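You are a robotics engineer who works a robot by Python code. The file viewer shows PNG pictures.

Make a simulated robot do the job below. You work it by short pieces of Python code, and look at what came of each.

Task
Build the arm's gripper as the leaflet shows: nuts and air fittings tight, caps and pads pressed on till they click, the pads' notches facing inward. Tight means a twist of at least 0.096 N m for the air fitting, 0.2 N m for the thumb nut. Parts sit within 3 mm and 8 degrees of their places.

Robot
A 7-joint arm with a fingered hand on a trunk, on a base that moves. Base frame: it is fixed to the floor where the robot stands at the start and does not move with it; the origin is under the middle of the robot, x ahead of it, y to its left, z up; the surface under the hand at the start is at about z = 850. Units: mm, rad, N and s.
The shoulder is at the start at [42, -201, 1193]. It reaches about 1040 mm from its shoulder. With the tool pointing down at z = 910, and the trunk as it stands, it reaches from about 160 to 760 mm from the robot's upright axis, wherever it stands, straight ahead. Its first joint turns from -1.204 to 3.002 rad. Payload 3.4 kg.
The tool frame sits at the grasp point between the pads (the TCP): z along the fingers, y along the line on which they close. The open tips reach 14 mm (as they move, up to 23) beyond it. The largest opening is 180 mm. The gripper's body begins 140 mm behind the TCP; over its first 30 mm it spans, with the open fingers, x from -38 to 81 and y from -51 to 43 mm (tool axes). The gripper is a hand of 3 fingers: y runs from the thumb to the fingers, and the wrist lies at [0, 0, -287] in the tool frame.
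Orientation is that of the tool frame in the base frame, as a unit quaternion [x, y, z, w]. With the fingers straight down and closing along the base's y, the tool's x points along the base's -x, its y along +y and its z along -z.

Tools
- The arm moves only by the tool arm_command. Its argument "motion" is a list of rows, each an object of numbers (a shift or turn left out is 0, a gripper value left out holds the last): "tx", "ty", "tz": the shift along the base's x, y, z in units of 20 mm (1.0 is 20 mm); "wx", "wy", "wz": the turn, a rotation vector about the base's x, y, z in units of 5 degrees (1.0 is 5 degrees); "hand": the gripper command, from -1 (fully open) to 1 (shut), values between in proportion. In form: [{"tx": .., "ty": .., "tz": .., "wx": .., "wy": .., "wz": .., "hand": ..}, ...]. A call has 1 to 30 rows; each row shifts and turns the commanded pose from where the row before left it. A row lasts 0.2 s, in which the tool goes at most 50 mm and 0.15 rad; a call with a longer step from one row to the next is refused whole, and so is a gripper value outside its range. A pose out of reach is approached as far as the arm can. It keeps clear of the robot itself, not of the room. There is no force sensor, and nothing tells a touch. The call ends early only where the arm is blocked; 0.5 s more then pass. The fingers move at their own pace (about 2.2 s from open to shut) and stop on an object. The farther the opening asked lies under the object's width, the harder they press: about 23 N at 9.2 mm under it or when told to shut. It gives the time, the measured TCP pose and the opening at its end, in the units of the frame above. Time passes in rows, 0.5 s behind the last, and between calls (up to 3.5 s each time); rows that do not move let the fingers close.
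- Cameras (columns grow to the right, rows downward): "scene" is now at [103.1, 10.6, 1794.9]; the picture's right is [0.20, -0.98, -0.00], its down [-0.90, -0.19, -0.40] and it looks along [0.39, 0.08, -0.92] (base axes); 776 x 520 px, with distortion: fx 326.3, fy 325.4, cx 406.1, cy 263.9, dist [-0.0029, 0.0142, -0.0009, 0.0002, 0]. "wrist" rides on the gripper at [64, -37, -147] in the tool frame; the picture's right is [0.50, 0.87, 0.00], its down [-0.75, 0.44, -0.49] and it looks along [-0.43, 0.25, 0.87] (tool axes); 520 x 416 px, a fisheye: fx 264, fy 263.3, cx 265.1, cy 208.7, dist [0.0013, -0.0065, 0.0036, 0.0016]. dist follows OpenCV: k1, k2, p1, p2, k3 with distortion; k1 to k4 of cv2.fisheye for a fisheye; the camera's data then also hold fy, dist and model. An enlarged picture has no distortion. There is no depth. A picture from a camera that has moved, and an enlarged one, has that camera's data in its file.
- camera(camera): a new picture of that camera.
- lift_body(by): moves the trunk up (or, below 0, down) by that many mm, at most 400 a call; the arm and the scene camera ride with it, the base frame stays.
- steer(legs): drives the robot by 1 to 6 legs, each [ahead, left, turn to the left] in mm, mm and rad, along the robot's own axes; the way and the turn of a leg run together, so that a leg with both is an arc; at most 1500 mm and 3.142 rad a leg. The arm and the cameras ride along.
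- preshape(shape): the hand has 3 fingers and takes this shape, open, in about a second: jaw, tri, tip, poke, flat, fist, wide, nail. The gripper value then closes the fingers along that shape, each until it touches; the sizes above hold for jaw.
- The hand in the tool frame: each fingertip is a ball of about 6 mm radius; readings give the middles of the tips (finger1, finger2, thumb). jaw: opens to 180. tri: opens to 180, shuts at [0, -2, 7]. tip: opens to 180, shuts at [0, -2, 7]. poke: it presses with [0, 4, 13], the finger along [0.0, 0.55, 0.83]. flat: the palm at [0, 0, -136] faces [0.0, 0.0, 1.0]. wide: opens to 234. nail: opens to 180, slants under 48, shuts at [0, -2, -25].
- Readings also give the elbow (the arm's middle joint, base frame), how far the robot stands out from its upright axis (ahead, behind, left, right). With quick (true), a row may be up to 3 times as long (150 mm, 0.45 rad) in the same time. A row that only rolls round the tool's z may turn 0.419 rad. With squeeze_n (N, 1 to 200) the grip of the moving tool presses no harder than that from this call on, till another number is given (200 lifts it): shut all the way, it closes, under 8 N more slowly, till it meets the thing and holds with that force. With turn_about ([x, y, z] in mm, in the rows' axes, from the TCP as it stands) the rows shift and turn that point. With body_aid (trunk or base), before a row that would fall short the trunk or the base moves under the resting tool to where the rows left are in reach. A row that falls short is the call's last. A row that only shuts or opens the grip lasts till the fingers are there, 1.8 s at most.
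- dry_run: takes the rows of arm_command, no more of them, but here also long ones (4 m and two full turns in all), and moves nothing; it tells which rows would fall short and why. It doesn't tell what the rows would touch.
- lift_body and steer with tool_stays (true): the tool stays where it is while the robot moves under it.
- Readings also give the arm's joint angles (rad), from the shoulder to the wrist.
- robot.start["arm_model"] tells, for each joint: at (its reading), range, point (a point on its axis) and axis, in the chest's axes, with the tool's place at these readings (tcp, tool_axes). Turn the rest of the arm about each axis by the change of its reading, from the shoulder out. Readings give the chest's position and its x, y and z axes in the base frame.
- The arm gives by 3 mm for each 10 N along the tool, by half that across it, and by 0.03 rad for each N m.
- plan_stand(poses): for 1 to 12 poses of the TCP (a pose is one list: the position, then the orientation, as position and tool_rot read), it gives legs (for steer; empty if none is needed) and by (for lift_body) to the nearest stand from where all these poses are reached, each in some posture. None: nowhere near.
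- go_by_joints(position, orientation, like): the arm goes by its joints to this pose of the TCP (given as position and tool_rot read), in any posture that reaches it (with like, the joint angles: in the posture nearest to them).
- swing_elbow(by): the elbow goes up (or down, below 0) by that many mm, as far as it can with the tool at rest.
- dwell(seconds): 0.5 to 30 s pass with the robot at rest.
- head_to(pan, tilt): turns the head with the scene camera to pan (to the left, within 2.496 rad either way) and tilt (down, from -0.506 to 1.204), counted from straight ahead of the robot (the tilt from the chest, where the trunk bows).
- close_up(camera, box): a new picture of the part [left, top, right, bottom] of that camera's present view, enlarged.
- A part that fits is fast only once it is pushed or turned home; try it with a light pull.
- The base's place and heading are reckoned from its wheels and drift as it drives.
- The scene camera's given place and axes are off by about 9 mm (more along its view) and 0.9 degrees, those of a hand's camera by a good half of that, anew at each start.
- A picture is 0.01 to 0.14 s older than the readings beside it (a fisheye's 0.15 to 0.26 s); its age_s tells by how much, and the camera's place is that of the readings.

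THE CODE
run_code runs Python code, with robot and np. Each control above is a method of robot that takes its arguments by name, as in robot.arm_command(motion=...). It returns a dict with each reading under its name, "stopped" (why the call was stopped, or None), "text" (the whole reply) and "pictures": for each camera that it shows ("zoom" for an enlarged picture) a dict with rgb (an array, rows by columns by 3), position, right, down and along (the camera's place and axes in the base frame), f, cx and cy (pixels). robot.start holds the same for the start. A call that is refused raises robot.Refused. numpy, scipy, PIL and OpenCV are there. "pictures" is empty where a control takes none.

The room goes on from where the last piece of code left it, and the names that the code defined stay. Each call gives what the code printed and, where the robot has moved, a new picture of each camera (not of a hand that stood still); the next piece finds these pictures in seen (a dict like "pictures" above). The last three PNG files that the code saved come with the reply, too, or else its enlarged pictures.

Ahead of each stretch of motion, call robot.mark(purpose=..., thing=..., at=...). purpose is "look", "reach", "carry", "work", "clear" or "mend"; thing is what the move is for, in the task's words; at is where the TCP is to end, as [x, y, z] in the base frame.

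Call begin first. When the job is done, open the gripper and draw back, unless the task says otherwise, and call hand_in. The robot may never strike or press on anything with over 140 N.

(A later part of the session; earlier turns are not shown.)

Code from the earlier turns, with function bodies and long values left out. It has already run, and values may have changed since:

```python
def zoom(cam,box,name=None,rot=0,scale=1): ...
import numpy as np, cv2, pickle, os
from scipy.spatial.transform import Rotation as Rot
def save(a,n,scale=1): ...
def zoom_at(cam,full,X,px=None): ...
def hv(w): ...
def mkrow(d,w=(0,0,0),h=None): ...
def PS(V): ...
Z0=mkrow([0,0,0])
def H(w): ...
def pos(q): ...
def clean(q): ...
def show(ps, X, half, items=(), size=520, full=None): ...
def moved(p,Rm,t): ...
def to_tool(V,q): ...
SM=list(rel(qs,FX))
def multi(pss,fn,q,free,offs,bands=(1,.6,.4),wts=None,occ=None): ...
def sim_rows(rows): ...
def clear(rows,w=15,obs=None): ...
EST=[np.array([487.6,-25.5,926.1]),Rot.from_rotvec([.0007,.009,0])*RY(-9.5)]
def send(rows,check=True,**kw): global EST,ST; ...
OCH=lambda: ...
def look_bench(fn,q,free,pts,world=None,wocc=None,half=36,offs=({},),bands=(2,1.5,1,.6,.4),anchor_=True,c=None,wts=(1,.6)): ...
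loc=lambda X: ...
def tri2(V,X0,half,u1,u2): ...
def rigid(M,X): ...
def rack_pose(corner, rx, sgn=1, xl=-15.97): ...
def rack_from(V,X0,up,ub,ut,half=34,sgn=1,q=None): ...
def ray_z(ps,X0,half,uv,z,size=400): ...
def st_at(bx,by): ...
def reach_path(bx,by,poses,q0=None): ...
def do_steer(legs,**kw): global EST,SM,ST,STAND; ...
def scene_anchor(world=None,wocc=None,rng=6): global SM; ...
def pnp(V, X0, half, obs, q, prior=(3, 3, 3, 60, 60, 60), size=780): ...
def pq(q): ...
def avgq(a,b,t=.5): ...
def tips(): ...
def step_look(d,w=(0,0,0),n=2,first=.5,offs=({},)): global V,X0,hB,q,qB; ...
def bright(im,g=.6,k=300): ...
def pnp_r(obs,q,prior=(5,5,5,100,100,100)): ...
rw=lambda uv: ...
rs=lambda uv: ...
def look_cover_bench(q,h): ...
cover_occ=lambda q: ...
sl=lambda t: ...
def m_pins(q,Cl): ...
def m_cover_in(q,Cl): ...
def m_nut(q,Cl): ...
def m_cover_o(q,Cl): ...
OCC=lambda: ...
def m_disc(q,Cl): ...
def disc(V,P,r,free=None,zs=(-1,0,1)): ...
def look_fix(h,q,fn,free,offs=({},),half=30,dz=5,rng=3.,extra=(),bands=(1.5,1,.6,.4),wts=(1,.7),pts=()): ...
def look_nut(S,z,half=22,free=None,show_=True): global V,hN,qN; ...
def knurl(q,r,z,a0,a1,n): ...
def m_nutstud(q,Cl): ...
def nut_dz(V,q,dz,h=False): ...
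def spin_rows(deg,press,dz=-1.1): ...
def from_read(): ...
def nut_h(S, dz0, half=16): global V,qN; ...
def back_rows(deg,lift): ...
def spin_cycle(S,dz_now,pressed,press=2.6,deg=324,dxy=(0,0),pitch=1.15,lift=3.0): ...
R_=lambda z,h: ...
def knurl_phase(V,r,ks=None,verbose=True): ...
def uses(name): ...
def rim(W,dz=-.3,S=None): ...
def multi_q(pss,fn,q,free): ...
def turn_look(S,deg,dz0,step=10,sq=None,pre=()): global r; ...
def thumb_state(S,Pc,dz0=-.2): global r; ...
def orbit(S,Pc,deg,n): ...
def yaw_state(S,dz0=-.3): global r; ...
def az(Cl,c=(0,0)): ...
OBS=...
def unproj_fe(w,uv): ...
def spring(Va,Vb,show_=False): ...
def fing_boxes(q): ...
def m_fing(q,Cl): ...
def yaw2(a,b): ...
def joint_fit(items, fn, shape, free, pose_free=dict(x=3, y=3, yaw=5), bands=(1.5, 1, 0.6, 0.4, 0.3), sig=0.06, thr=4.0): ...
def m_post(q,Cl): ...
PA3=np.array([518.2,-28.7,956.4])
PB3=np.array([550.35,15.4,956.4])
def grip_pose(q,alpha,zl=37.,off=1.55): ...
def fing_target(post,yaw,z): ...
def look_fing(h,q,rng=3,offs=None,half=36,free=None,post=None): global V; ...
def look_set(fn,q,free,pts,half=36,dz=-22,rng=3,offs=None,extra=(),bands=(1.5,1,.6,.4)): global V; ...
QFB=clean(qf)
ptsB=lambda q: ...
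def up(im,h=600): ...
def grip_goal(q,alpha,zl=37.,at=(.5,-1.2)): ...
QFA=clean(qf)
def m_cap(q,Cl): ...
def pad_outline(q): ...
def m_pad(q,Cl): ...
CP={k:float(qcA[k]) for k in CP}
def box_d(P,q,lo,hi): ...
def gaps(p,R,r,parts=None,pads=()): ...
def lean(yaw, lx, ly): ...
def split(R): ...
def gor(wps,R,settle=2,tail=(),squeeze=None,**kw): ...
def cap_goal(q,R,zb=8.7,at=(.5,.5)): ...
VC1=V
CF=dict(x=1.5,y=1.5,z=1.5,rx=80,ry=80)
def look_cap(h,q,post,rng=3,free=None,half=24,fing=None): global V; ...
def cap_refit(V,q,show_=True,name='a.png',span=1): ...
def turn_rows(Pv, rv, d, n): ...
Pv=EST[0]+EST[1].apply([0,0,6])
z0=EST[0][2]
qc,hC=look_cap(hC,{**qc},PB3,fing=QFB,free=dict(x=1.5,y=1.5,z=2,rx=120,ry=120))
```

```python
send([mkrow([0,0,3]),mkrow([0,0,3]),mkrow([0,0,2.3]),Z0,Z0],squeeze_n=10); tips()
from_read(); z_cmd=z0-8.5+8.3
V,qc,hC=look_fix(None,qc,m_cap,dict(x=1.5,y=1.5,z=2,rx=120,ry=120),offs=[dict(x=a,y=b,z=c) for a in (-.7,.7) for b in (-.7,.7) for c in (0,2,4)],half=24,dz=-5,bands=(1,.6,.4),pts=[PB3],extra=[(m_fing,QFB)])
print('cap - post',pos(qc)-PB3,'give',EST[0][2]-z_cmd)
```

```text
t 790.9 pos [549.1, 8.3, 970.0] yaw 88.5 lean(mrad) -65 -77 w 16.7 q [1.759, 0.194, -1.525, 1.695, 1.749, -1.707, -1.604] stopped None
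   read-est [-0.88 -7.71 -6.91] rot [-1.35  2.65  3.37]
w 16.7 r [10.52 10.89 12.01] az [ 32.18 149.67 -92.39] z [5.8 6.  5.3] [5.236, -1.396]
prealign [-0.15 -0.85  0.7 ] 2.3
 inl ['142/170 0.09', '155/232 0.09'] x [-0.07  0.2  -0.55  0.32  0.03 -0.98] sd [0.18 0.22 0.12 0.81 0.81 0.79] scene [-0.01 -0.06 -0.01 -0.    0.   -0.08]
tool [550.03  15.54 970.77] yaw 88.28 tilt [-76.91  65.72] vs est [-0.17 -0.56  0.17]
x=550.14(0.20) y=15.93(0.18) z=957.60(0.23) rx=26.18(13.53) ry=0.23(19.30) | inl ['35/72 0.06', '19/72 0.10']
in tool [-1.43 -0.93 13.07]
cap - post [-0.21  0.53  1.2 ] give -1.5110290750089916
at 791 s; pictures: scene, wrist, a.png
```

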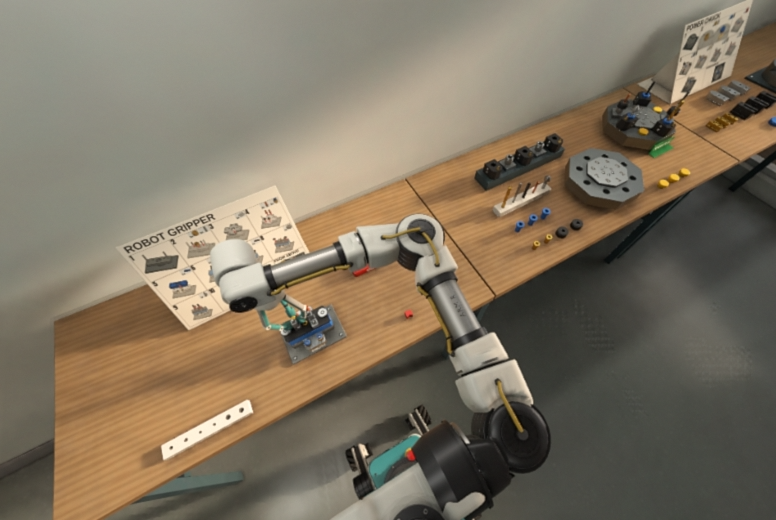

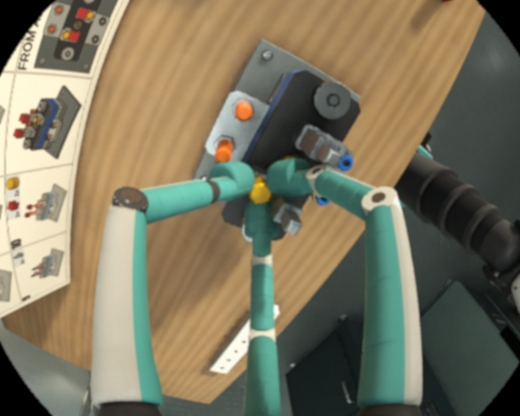

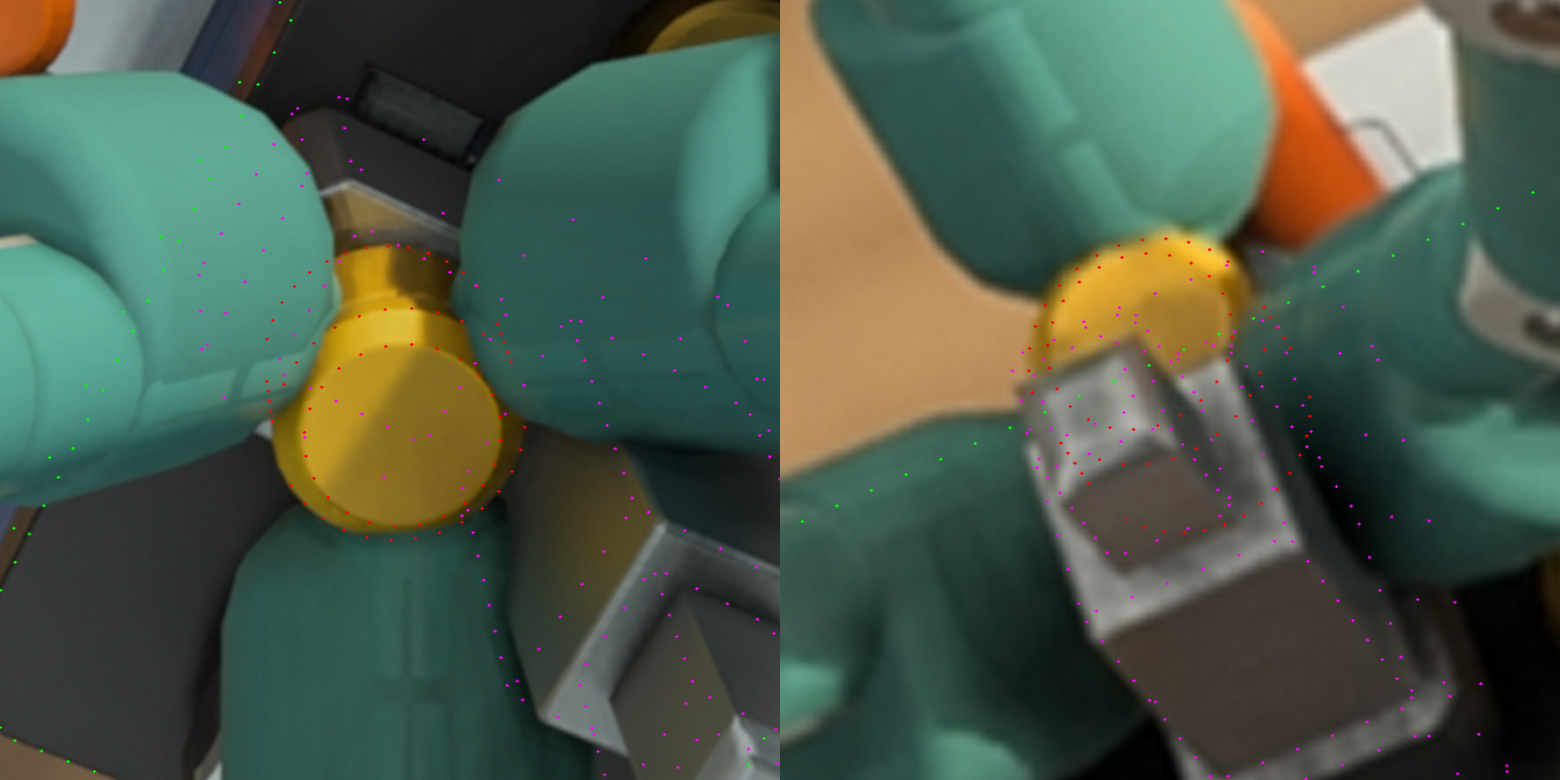

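```python
Vp1=V; zc1=qc['z']; zt1=EST[0][2]
send([mkrow([0,0,1.6]),Z0,Z0]); tips()
from_read(); z_cmd+=1.6
V,qc,hC=look_fix(None,qc,m_cap,dict(x=1.5,y=1.5,z=2,rx=120,ry=120),offs=[dict(x=a,y=b,z=c) for a in (-.7,.7) for b in (-.7,.7) for c in (0,1.5)],half=24,dz=-5,bands=(1,.6,.4),pts=[PB3],extra=[(m_fing,QFB)])
print('cap - post',pos(qc)-PB3,'give',EST[0][2]-z_cmd,'hand rose',EST[0][2]-zt1,'cap rose',qc['z']-zc1)
```

```text
t 791.8 pos [549.5, 8.7, 970.7] yaw 88.5 lean(mrad) -65 -77 w 17.0 q [1.761, 0.194, -1.524, 1.695, 1.751, -1.709, -1.604] stopped None
   read-est [-0.53 -6.84 -1.67] rot [ 0.2  -0.7   4.55]
w 17.0 r [10.52 11.2  12.01] az [ 32.18 150.   -92.39] z [5.8 5.3 5.3] [5.236, -1.396]
prealign [-0.5  -0.85  0.  ] 2.3
 inl ['131/166 0.09', '147/235 0.09'] x [-0.12 -0.09 -0.18  0.61  0.01 -1.48] sd [0.19 0.23 0.11 0.84 0.85 0.81] scene [-0.03 -0.03 -0.01 -0.04  0.02 -0.06]
tool [550.07  15.72 971.16] yaw 88.36 tilt [-78.1   65.77] vs est [-0.53 -0.78 -0.14]
x=550.40(0.23) y=16.10(0.19) z=958.03(0.26) rx=37.17(14.88) ry=-9.50(20.34) | inl ['29/72 0.05', '7/72 0.11']
in tool [-1.43 -1.15 13.01]
cap - post [0.05 0.7  1.63] give -2.730256832137229 hand rose 0.38077224287178524 cap rose 0.4240443437636259
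at 792 s; pictures: scene, wrist, a.png
```

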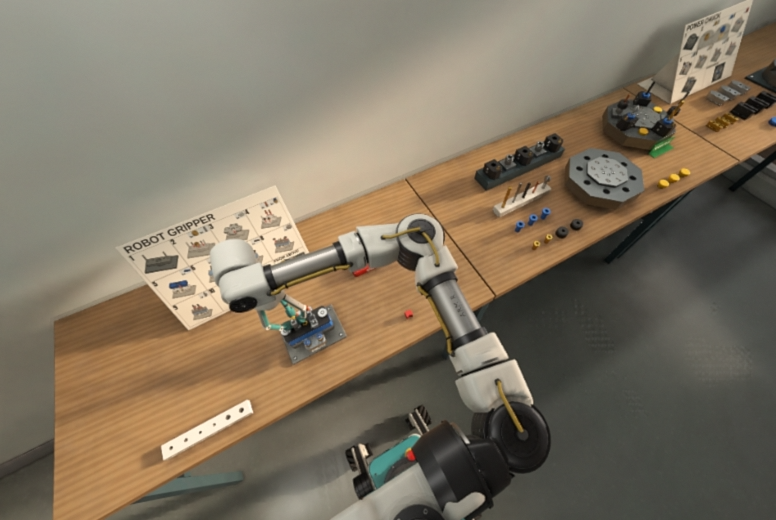

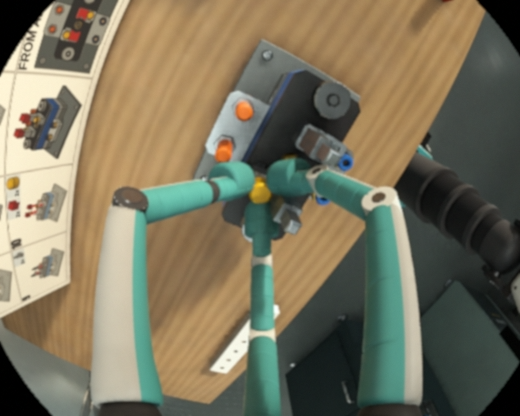

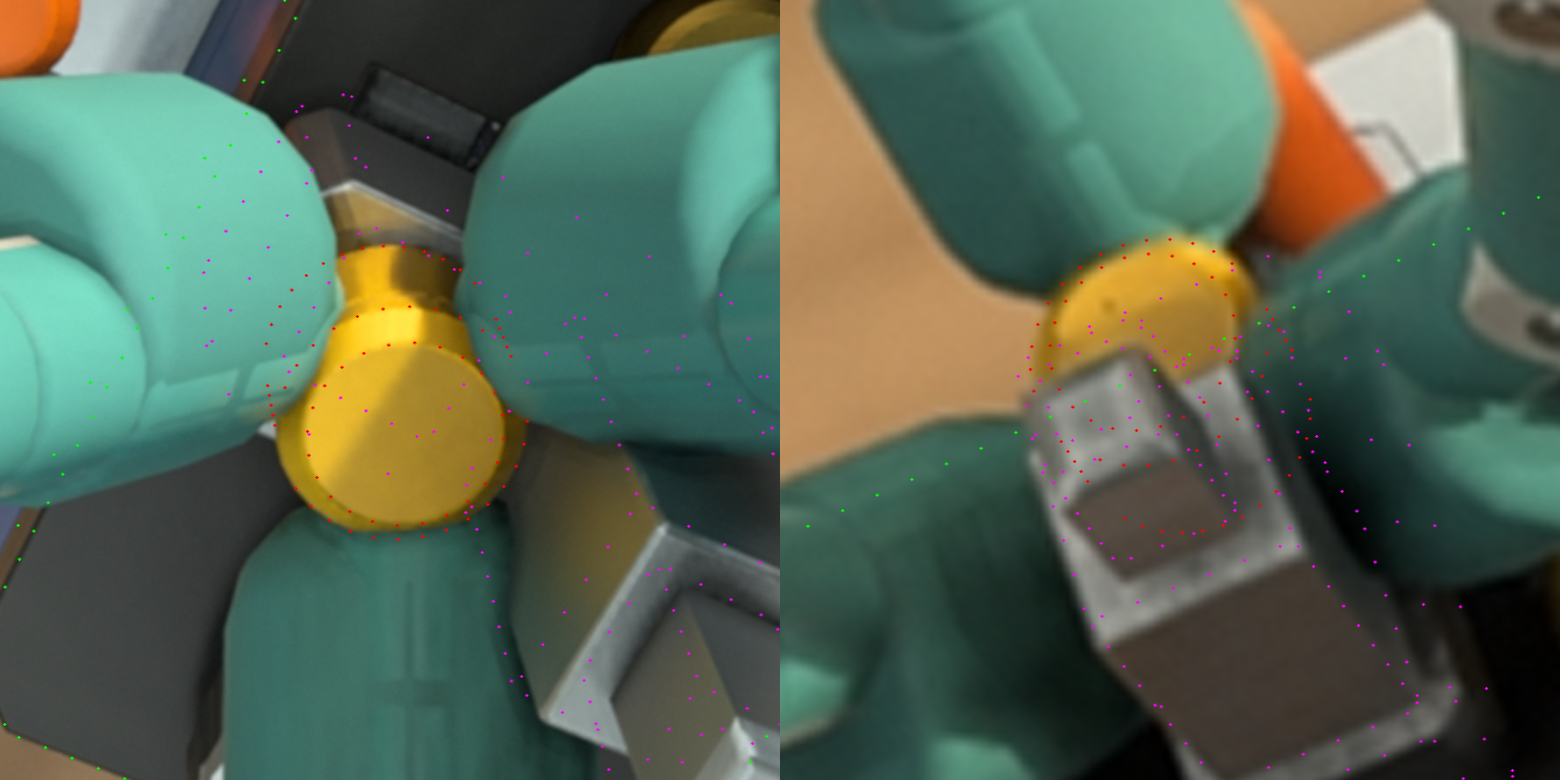

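```python
T=EST[0]+[1.0,.2,-.2]; print(gaps(T,EST[1],16.3)); print(gaps(T+[1.5,0,10],EST[1],16.3))
robot.mark(purpose='clear',thing='yellow cap',at=[555.,16.,1025.])
send([mkrow([0,0,-2.6]),H(20),mkrow([1.,.2,0]),Z0]); tips(); from_read()
qc=look_set(m_cap,{**qc,'z':957,'rx':0,'ry':0},dict(x=1.5,y=1.5,z=2,rx=60,ry=60),([0,0,8],[-16,0,25]),half=24,dz=-5,extra=[(m_fing,QFB)],bands=(1,.6,.4)); print(pos(qc)-PB3)
```

```text
{'back': ('ball', [1.0, 1.5, 3.4], 'link', [8.3, 10.5, 17.7]), 'front': ('ball', [17.1, 44.2, 37.0], 'link', [-0.9, 55.2, 45.8])}
{'back': ('ball', [1.5, 1.9, 12.5], 'link', [8.7, 10.5, 26.2]), 'front': ('ball', [18.0, 46.0, 40.1], 'link', [2.6, 55.2, 47.5])}
t 793.1 pos [549.4, 7.6, 970.0] yaw 88.5 lean(mrad) -65 -77 w 19.3 q [1.758, 0.192, -1.525, 1.689, 1.749, -1.709, -1.607] stopped None
   read-est [-1.67 -8.32  1.44] rot [ 1.29 -0.87  3.06]
w 19.3 r [12.34 12.67 13.8 ] az [ 26.98 151.21 -90.42] z [6.  4.9 6. ] [5.236, -1.396]
prealign [0.2 0.9 0.7] 2.32
 inl ['133/168 0.09', '151/228 0.09'] x [-0.02 -0.16 -0.44  0.67  0.47 -1.  ] sd [0.17 0.25 0.12 0.93 0.8  0.7 ] scene [ 0.04  0.06  0.01 -0.03 -0.03 -0.03]
tool [550.66  16.29 970.92] yaw 88.30 tilt [-78.58  66.05] vs est [0.16 0.89 0.32]
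x=550.19(0.13) y=16.28(0.14) z=956.62(0.20) rx=36.07(11.68) ry=11.83(12.21) | inl ['50/72 0.08', '15/72 0.10']
in tool [-1.13 -0.44 14.26]
[-0.16  0.88  0.22]
at 793 s; pictures: scene, wrist, a.png
```

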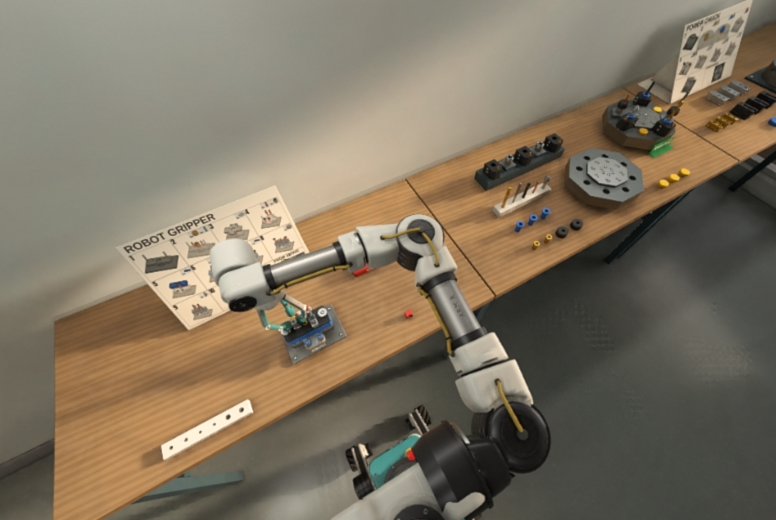

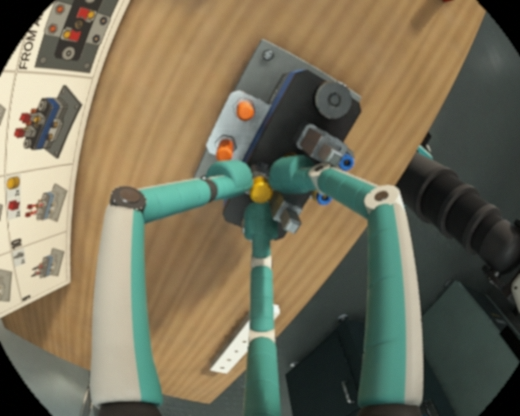

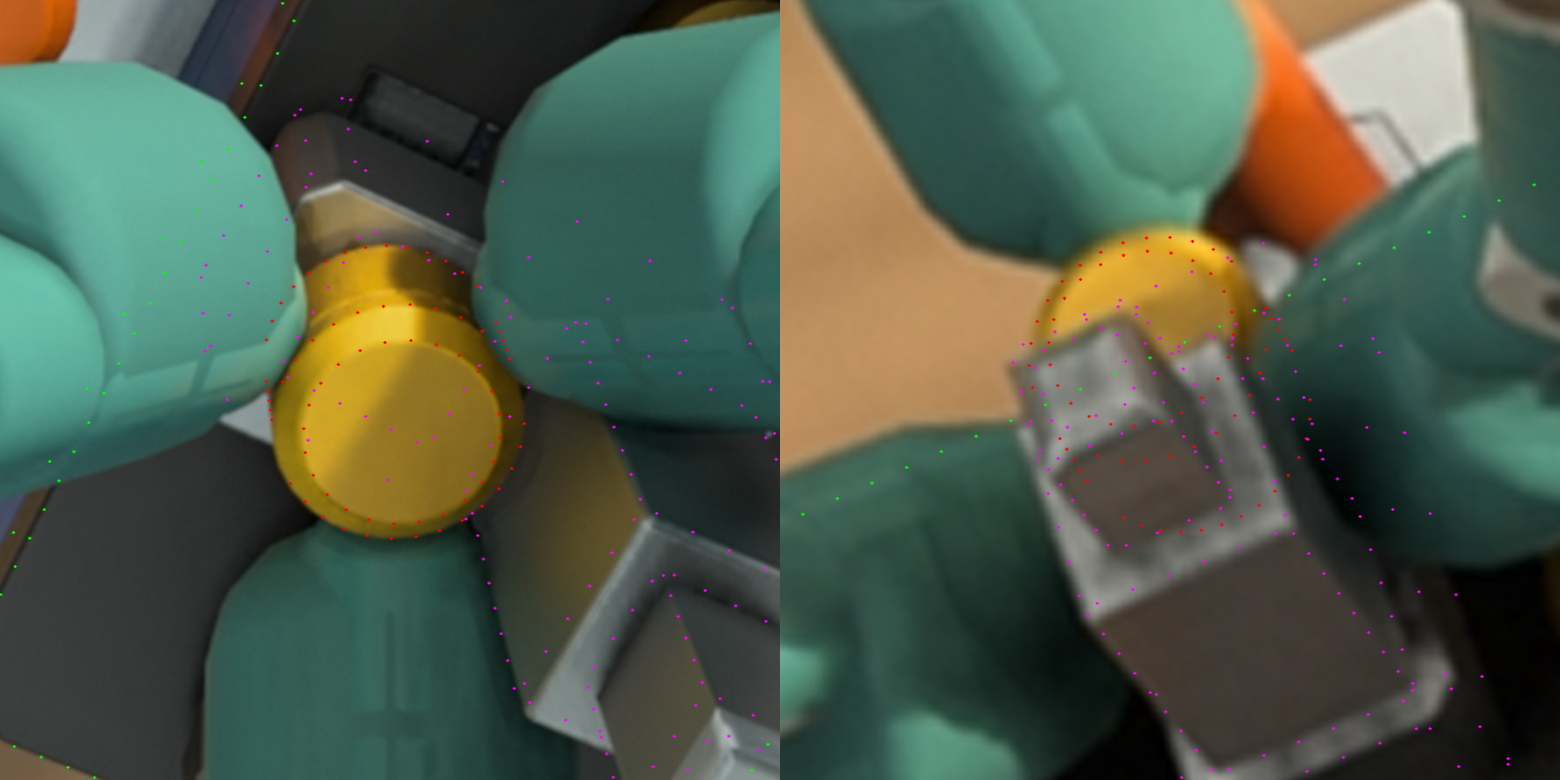

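```python
QCB=clean(qc); OBS['pinB']=(pos(QCB)[:2],7.5,969.3)
Pv=EST[0]+EST[1].apply([0,0,6]); rows=turn_rows(Pv,[-.04,0,0],[.3,0,0],1); rows[0]['hand']=hv(24)
send(rows+[Z0,Z0]); tips(); print(gaps(EST[0],EST[1],17.5))
```

```text
t 794.1 pos [550.4, 8.7, 970.9] yaw 88.3 lean(mrad) -62 -119 w 21.4 q [1.766, 0.162, -1.538, 1.663, 1.749, -1.737, -1.604] stopped None
   read-est [-0.56 -7.83  0.  ] rot [-0.76 -3.34  1.51]
w 21.4 r [14.29 13.48 13.8 ] az [ 32.13 147.72 -90.42] z [6. 6. 6.] [5.236, -1.396]
{'back': ('ball', [1.5, 2.8, 4.1], 'link', [8.5, 12.2, 18.4]), 'front': ('ball', [16.8, 45.4, 37.8], 'link', [0.3, 56.7, 47.0])}
at 794 s; pictures: scene, wrist
```

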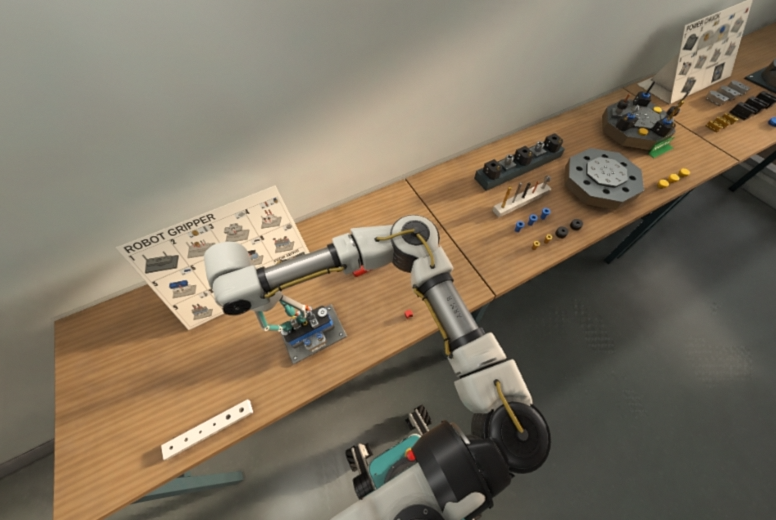

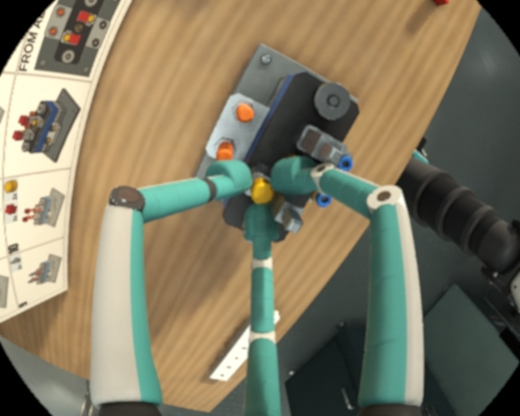

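```python
qc0={**CP,'x':713.,'y':-512.5,'z':850.7}
qcB2=clean(multi([PS(VC1)],m_cap,qc0,dict(x=4,y=4),[dict(x=a,y=b) for a in (-4,-2,0,2,4) for b in (-4,-2,0,2,4)],bands=(1.5,1,.6)))
RCF=lean(-91.5,0,-3); g=cap_goal(qcB2,RCF)
head=[mkrow([.3,0,3]),mkrow([1.2,0,5]),mkrow([3,0,8],h=hv(26))]
T0=EST[0].copy(); EST[0]=T0+[4.5,0,16]
rows=gor([EST[0]+[14,0,42],[640,-280,1010],g+[0,0,62],g+[0,0,22]],RCF,dyaw=-180+.2,v=46,acc=13,rnd=26,ywin=(.07,.92),twin=(.1,.9),vend=5,vstart=12); EST[0]=T0
rows=head+rows; print(len(rows),clear(rows,24))
robot.mark(purpose='reach',thing='second yellow cap',at=[float(a) for a in g])
print(robot.dry_run(motion=rows[:30])['text'][:200])
```

```text
x=713.69(0.04) y=-512.58(0.04) | inl ['62/72 0.07']
33 {'studL': 2, 'nutR': 39, 'pinA': 19, 'pinB': 1, 'sensL': 14, 'sensR': 31, 'fitA': 57, 'fitB': 54, 'cov1': 25, 'cov2': 15, 'cov3': 15, 'bench': 23, 'fbUp': -1, 'fbPeg': 3, 'padA': 194, 'faUp': 1, 'faPeg': -2, 'padB': 46, 'tray': 83}
every row is in reach
fingertips at the last pose, as now bent (base frame): [[720.0, -509.0, 887.0], [719.0, -533.0, 886.0], [698.0, -520.0, 887.0]]
at 794 s; pictures: scene, wrist
```

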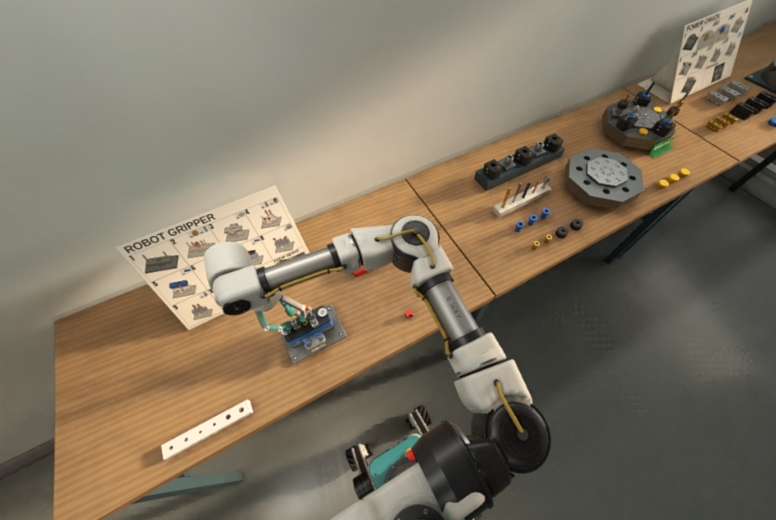

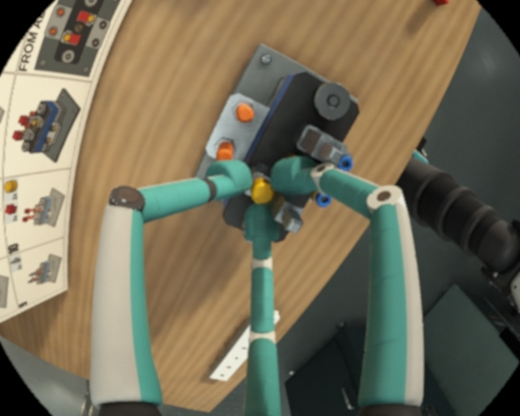

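```python
RCF=lean(-91.5,0,0); g=cap_goal(qcB2,RCF,zb=8.2)
EST[0]=T0+[4.5,0,16]
rows=gor([EST[0]+[16,0,42],[640,-280,1010],g+[0,0,62],g+[0,0,22]],RCF,dyaw=-180+.2,v=48,acc=18,rnd=26,ywin=(.05,.95),twin=(.1,.9),vend=7,vstart=14,settle=0); EST[0]=T0
rows=head+rows; print(len(rows))
for p_,R_ in list(sim_rows(rows))[:12]: print(np.round(p_,1),gaps(p_,R_,19 if p_[2]>984 else 15))
```

```text
29
[551.3  16.5 973.9] {'back': ('ball', [-0.2, 0.9, 5.1], 'link', [6.3, 10.1, 19.1]), 'front': ('ball', [19.4, 43.7, 37.1], 'link', [2.6, 54.7, 46.2])}
[552.5  16.5 978.9] {'back': ('ball', [0.4, 1.4, 10.1], 'link', [6.4, 10.1, 23.8]), 'front': ('ball', [19.5, 44.8, 39.0], 'link', [4.4, 54.7, 47.0])}
[555.5  16.5 986.9] {'back': ('ball', [3.8, 5.0, 20.3], 'link', [12.7, 14.2, 34.2]), 'front': ('ball', [16.4, 48.8, 44.1], 'link', [5.9, 58.3, 52.1])}
[560.4  16.5 999.8] {'back': ('ball', [10.7, 9.6, 32.3], 'link', [16.0, 17.9, 44.8]), 'front': ('ball', [19.9, 49.9, 47.9], 'link', [13.8, 60.5, 57.9])}
[ 570.1   12.  1022.4] {'back': ('ball', [27.0, 23.0, 47.0], 'link', [36.0, 30.7, 60.2]), 'front': ('ball', [29.1, 54.0, 57.4], 'link', [30.9, 64.5, 68.9])}
[ 577.8  -11.1 1027.1] {'back': ('ball', [46.0, 33.5, 61.5], 'link', [54.0, 36.5, 74.1]), 'front': ('ball', [29.7, 43.8, 56.3], 'link', [34.5, 53.4, 69.2])}
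[ 583.6  -36.1 1025.5] {'back': ('ball', [65.4, 48.6, 79.9], 'link', [71.3, 46.4, 91.3]), 'front': ('ball', [34.7, 40.2, 60.7], 'link', [39.5, 46.0, 73.5])}
[ 589.4  -61.1 1024. ] {'back': ('ball', [86.5, 70.0, 101.7], 'link', [90.5, 63.7, 112.8]), 'front': ('ball', [49.6, 47.8, 73.6], 'link', [52.9, 50.4, 85.8])}
[ 595.2  -86.1 1022.4] {'back': ('ball', [108.0, 93.3, 123.5], 'link', [110.5, 84.0, 135.6]), 'front': ('ball', [68.8, 64.0, 91.8], 'link', [70.3, 62.9, 103.9])}
[ 601.  -111.1 1020.8] {'back': ('ball', [129.5, 116.2, 146.8], 'link', [130.9, 107.9, 158.7]), 'front': ('ball', [89.5, 84.4, 113.0], 'link', [89.5, 82.2, 124.8])}
[ 606.7 -136.1 1019.2] {'back': ('ball', [151.5, 140.2, 170.9], 'link', [151.3, 134.2, 182.7]), 'front': ('ball', [110.5, 107.4, 135.8], 'link', [109.6, 104.8, 147.2])}
[ 612.5 -161.1 1017.6] {'back': ('ball', [172.7, 165.4, 195.4], 'link', [171.3, 160.3, 207.1]), 'front': ('ball', [132.3, 132.2, 159.6], 'link', [128.7, 129.6, 170.6])}
at 794 s; pictures: none, as the robot has not moved
```

```python
send(rows+[Z0]); from_read(); tips()
V,qc=look_bench(m_cap,qcB2,dict(x=4,y=4,z=1.5),[pos(qcB2)+[0,0,7]],anchor_=False,wts=(1,.01),half=24,c=pos(qcB2)+[0,0,7],offs=[dict(x=a,y=b) for a in (-6,-3,0,3,6) for b in (-6,-3,0,3,6)])
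VC2=V
s=robot.camera(camera='scene')['pictures']['scene']; zf=moved(zoom_at('scene',s,(534,-6,960)),*SM)
save(show([zf],(534,-6,965),60,[],800),'b.png')
```

```text
t 801.2 pos [713.0, -522.4, 886.2] yaw -91.5 lean(mrad) 1 4 w 26.7 q [1.754, 0.827, -1.812, 1.162, 1.7, -1.45, 0.342] stopped None
   read-est [-0.17 -9.33 -1.7 ] rot [ 4.22 -1.47  2.1 ]
w 26.7 r [18.06 19.1  18.5 ] az [ 30.26 152.9  -90.31] z [7.3 7.2 6.6] [2.618, -3.316]
tool [ 714.1 -514.6  886.8] yaw -91.44 tilt [ 1.66 -2.84] vs est [ 0.  0. -0.]
x=713.76(0.15) y=-513.28(0.28) z=851.64(0.71) | inl ['69/72 0.08', '9/72 0.10']
in tool [ 1.25 -0.47 35.16]
at 801 s; pictures: scene, wrist, a.png, b.png
```

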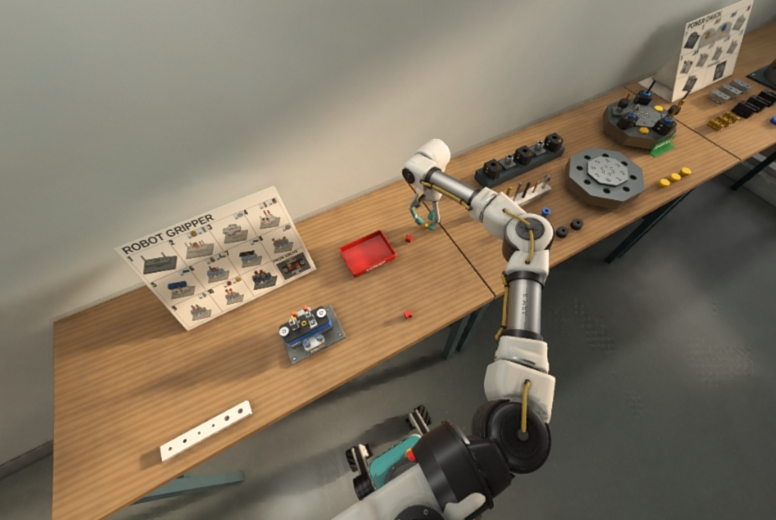

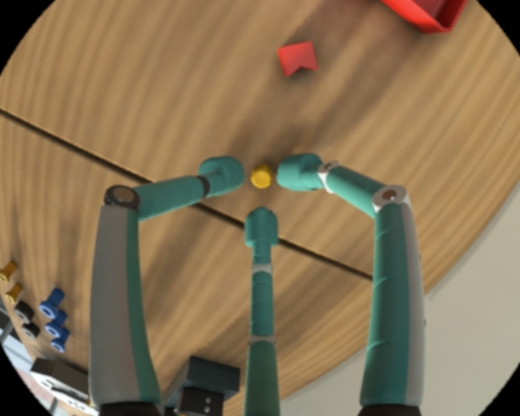

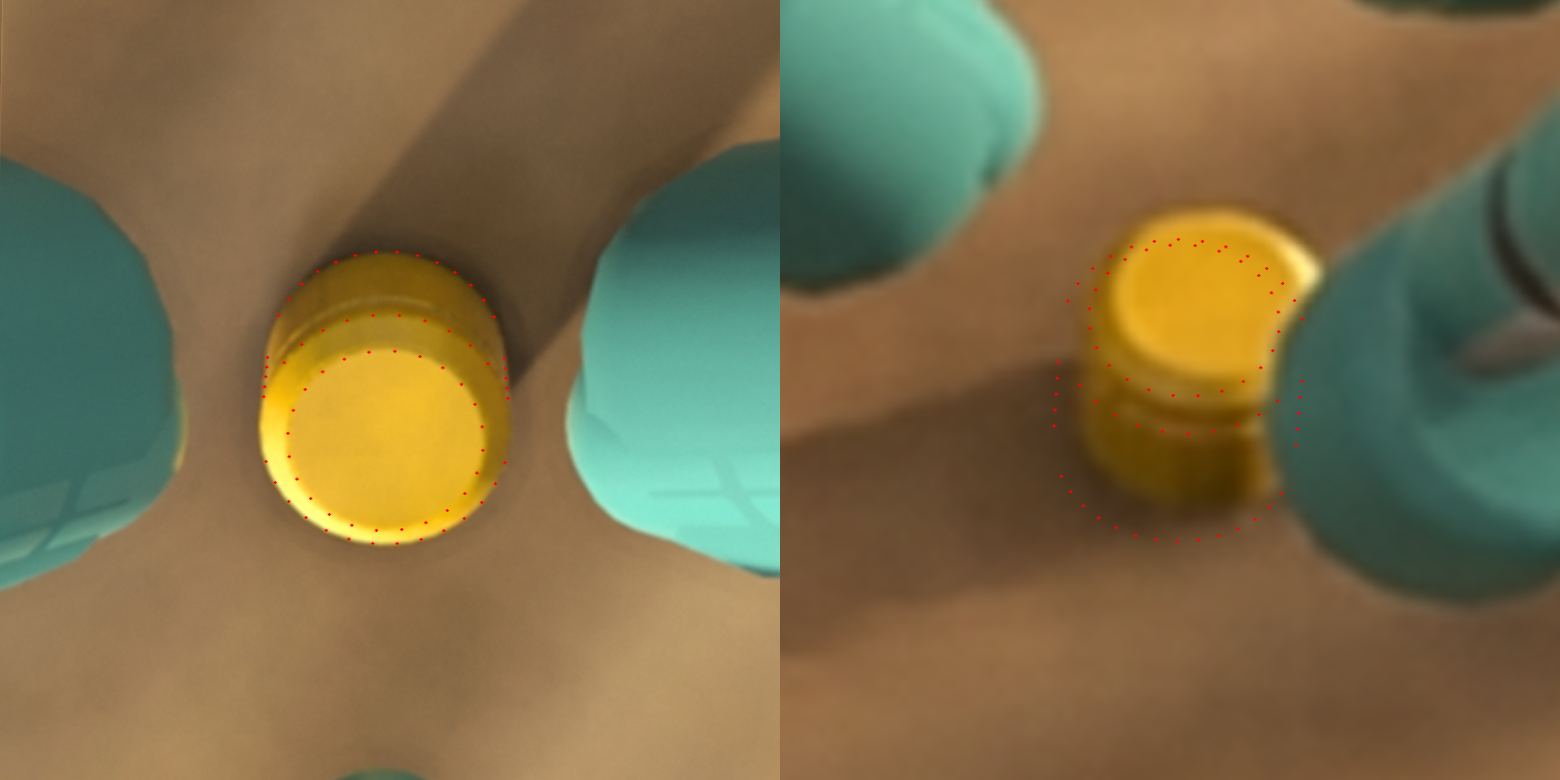

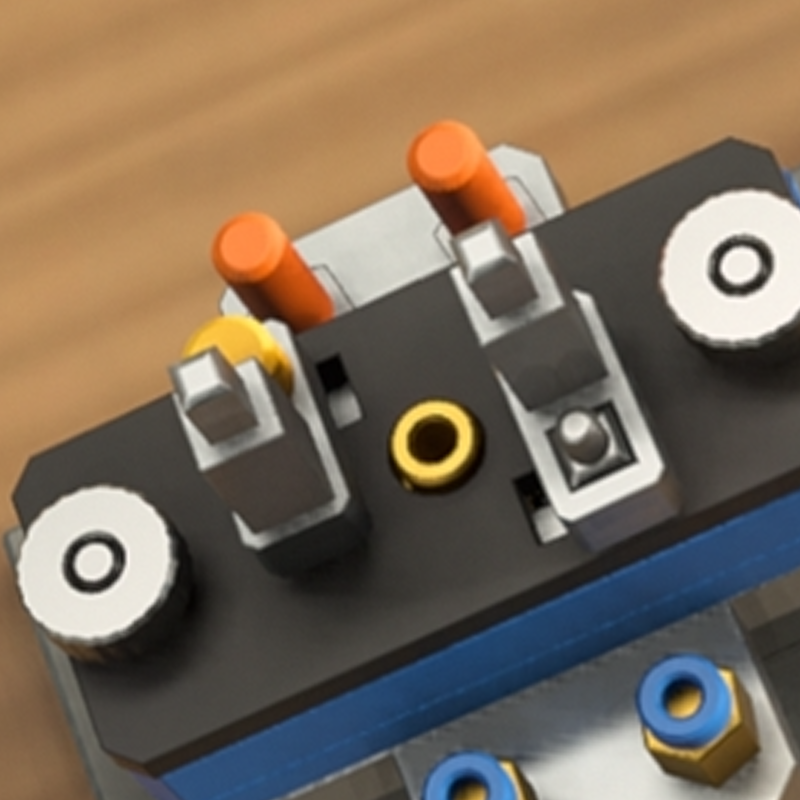

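```python
VC2['wz'].append(zoom('wrist',[255,15,341,101]))
qc['z']=851.2; qc['y']-=.15
g=cap_goal(qc,RCF,zb=8.3,at=(0,0))
send(gor([g],RCF,v=10,acc=5,vend=2))
V,qc=look_bench(m_cap,qc,dict(x=2,y=2,z=1.5),[pos(qc)+[0,0,7]],anchor_=False,wts=(1,.01),half=24,c=pos(qc)+[0,0,7],offs=[dict(x=a,y=b) for a in (-1.5,0,1.5) for b in (-1.5,0,1.5)],bands=(1,.6,.4))
print(cap_goal(qc,RCF,zb=8.3,at=(0,0))-EST[0])
```

```text
t 802.7 pos [712.0, -520.3, 865.6] yaw -91.6 lean(mrad) -8 0 w 26.7 q [1.721, 0.815, -1.81, 1.148, 1.693, -1.435, 0.342] stopped None
   read-est [-1.76 -6.87 -0.9 ] rot [ 0.11  8.48 -2.11]
tool [ 713.76 -513.43  866.5 ] yaw -91.44 tilt [-0.23 10.97] vs est [ 0. -0.  0.]
x=714.36(0.15) y=-513.77(0.30) z=850.86(0.66) | inl ['58/72 0.07', '9/72 0.13']
in tool [-0.32  0.78 15.63]
[ 0.6  -0.34 -0.34]
at 803 s; pictures: scene, wrist, a.png
```

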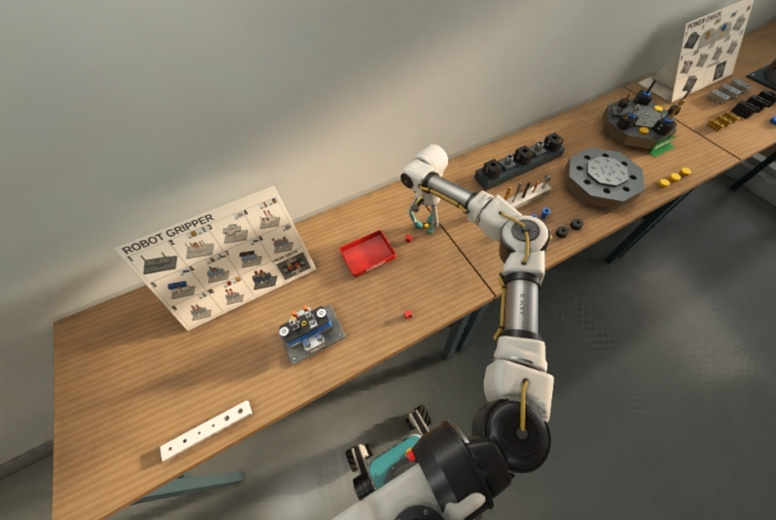

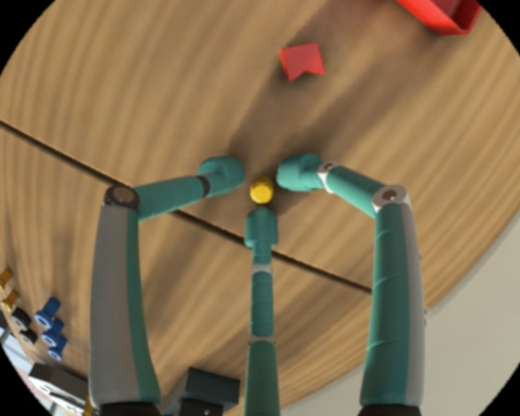

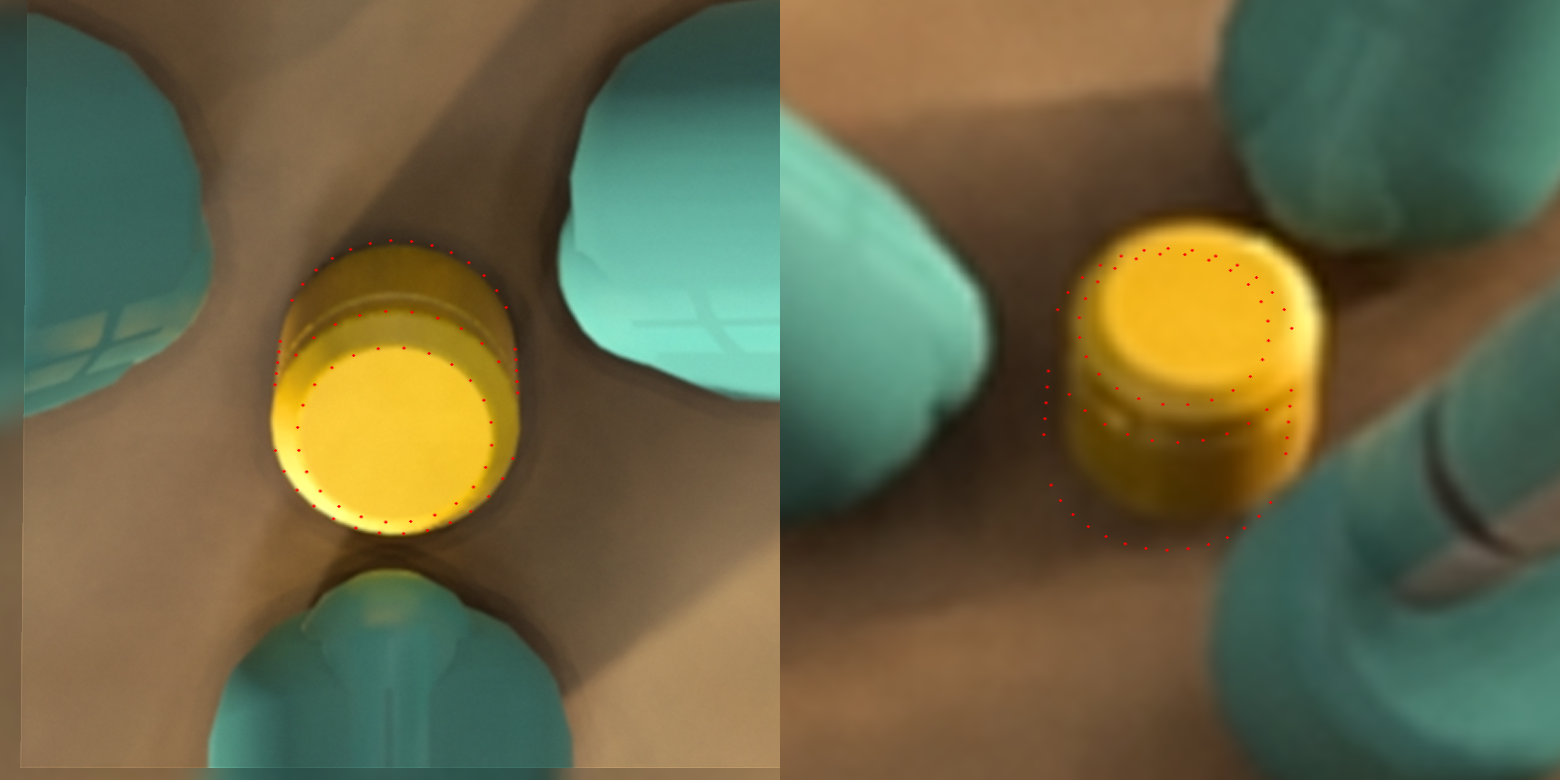

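```python
send([mkrow([0,-.3,-.3],h=hv(19)),Z0,H(0),Z0,Z0],squeeze_n=8); tips()
robot.mark(purpose='carry',thing='second yellow cap',at=[float(PA3[0]),float(PA3[1]),971.])
send([mkrow([0,0,3]),mkrow([0,0,7]),mkrow([0,0,6]),Z0,Z0]); tips()
V,qc2=look_bench(m_cap,{**qc,'z':qc['z']+16},CF,[pos(qc)+[0,0,23]],anchor_=False,wts=(1,.01),half=24,c=pos(qc)+[0,0,23],offs=[dict(x=a,y=b) for a in (-1,0,1) for b in (-1,0,1)],bands=(1,.6,.4)); hC=to_tool(V,qc2)
```

```text
t 804.5 pos [712.0, -520.3, 865.7] yaw -91.6 lean(mrad) -8 0 w 17.2 q [1.721, 0.815, -1.81, 1.148, 1.693, -1.435, 0.342] stopped None
   read-est [-1.76 -6.57 -0.5 ] rot [ 0.32 -2.49 -3.18]
w 17.2 r [11.14 11.59 12.9 ] az [ 27.26 151.67 -91.33] z [5.5 5.9 5.9] [2.618, -3.316]
t 805.7 pos [710.9, -519.5, 882.1] yaw -91.6 lean(mrad) -8 0 w 17.2 q [1.765, 0.819, -1.834, 1.162, 1.714, -1.45, 0.347] stopped None
   read-est [-2.86 -5.77 -0.1 ] rot [ 0.32 -2.49 -3.18]
w 17.2 r [11.14 11.59 12.9 ] az [ 27.26 151.67 -91.33] z [5.5 5.9 5.9] [2.618, -3.316]
tool [ 713.76 -513.73  882.2 ] yaw -91.44 tilt [-1.03 12.04] vs est [0. 0. 0.]
x=712.75(0.20) y=-514.88(0.35) z=865.73(0.80) rx=14.94(14.09) ry=1.85(16.70) | inl ['36/72 0.08', '2/72 0.06']
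in tool [-1.16 -0.78 16.48]
at 806 s; pictures: scene, wrist, a.png
```

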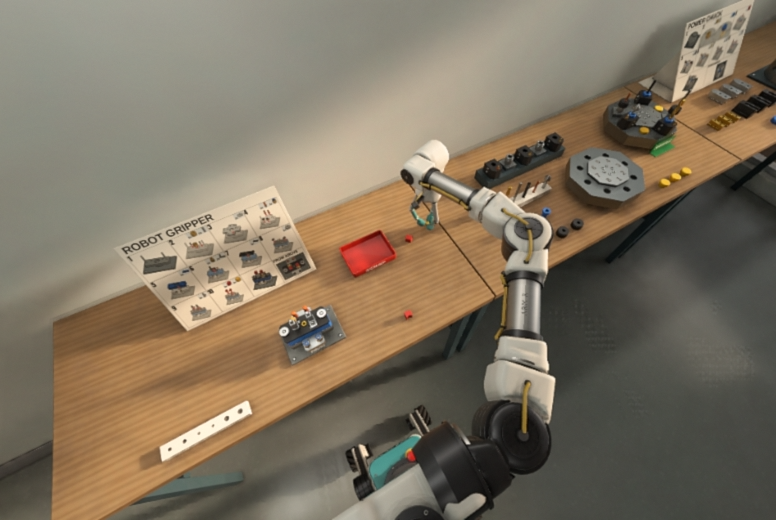

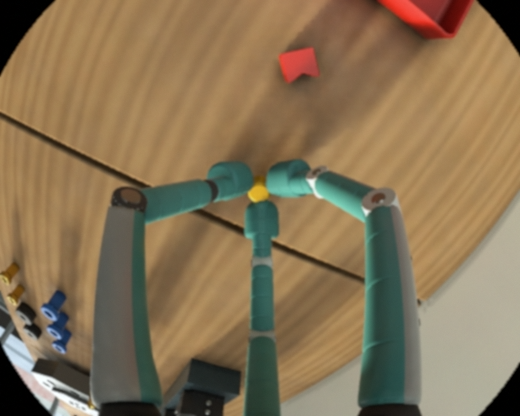

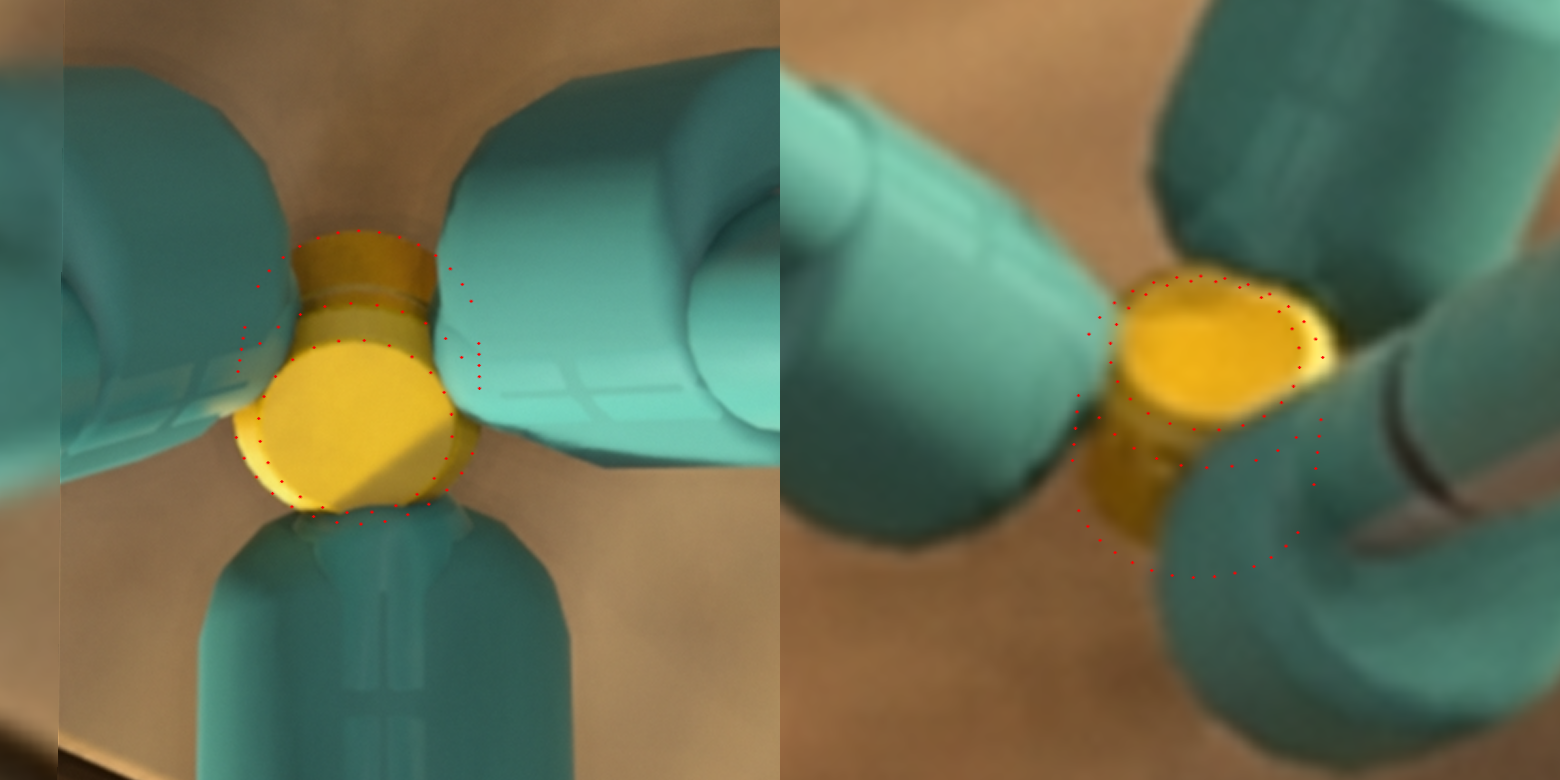

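```python
R3=lean(-91.5,-3,-4.5)
tgt=np.r_[PA3[:2]+[-4.5,0],988.]; g=tgt-R3.apply(hC[0])
rows=gor([EST[0]+[0,0,50],[545,-200,1020],g+[-10,-25,16],g],R3,v=46,acc=10,rnd=45,vend=4,settle=3); print(len(rows),clear(rows,12))
send(rows); from_read(); tips()
qc,hC=look_cap(hC,qc2,PA3,rng=6,half=30,fing=QFA,free=dict(x=1.5,y=1.5,z=1.5,rx=120,ry=120))
```

```text
21 {'studL': 60, 'nutR': 34, 'pinA': 24, 'pinB': 40, 'sensL': 72, 'sensR': 68, 'fitA': 60, 'fitB': 68, 'cov1': 46, 'cov2': 46, 'cov3': 53, 'bench': 21, 'fbUp': 22, 'fbPeg': 16, 'padA': 147, 'faUp': 6, 'faPeg': 3, 'padB': 48, 'tray': 80}
t 810.4 pos [512.1, -35.1, 1005.9] yaw -91.6 lean(mrad) 59 83 w 16.3 q [2.021, 0.45, -1.679, 2.07, 1.831, -1.386, 1.618] stopped None
   read-est [-1.55 -6.24  1.36] rot [ 4.24 -6.66 -2.3 ]
w 16.3 r [11.14 11.2  12.9 ] az [ 27.26 159.62 -91.33] z [5.5 6.2 5.9] [2.094, -4.538]
prealign [-1.    0.05  0.  ] 3.13
prealign [ 0.2  -0.15  0.  ] 2.34
 inl ['154/166 0.08', '147/259 0.09'] x [ 0.48  0.28 -1.11  0.48  0.52 -0.82] sd [0.22 0.25 0.17 0.83 0.81 0.62] scene [-0.04 -0.06  0.01 -0.03 -0.06  0.08]
tool [ 512.75  -27.08 1005.34] yaw -91.66 tilt [ 81.99 -57.35] vs est [-0.45  0.22 -1.16]
x=512.32(0.20) y=-26.06(0.18) z=989.19(0.41) rx=108.19(12.23) ry=-71.15(17.46) | inl ['37/72 0.07', '6/72 0.10']
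in tool [-0.35 -1.35 16.13]
cap bottom - post [-5.88  2.64 32.79] top - post [-6.78  1.28 45.28]
at 810 s; pictures: scene, wrist, a.png
```

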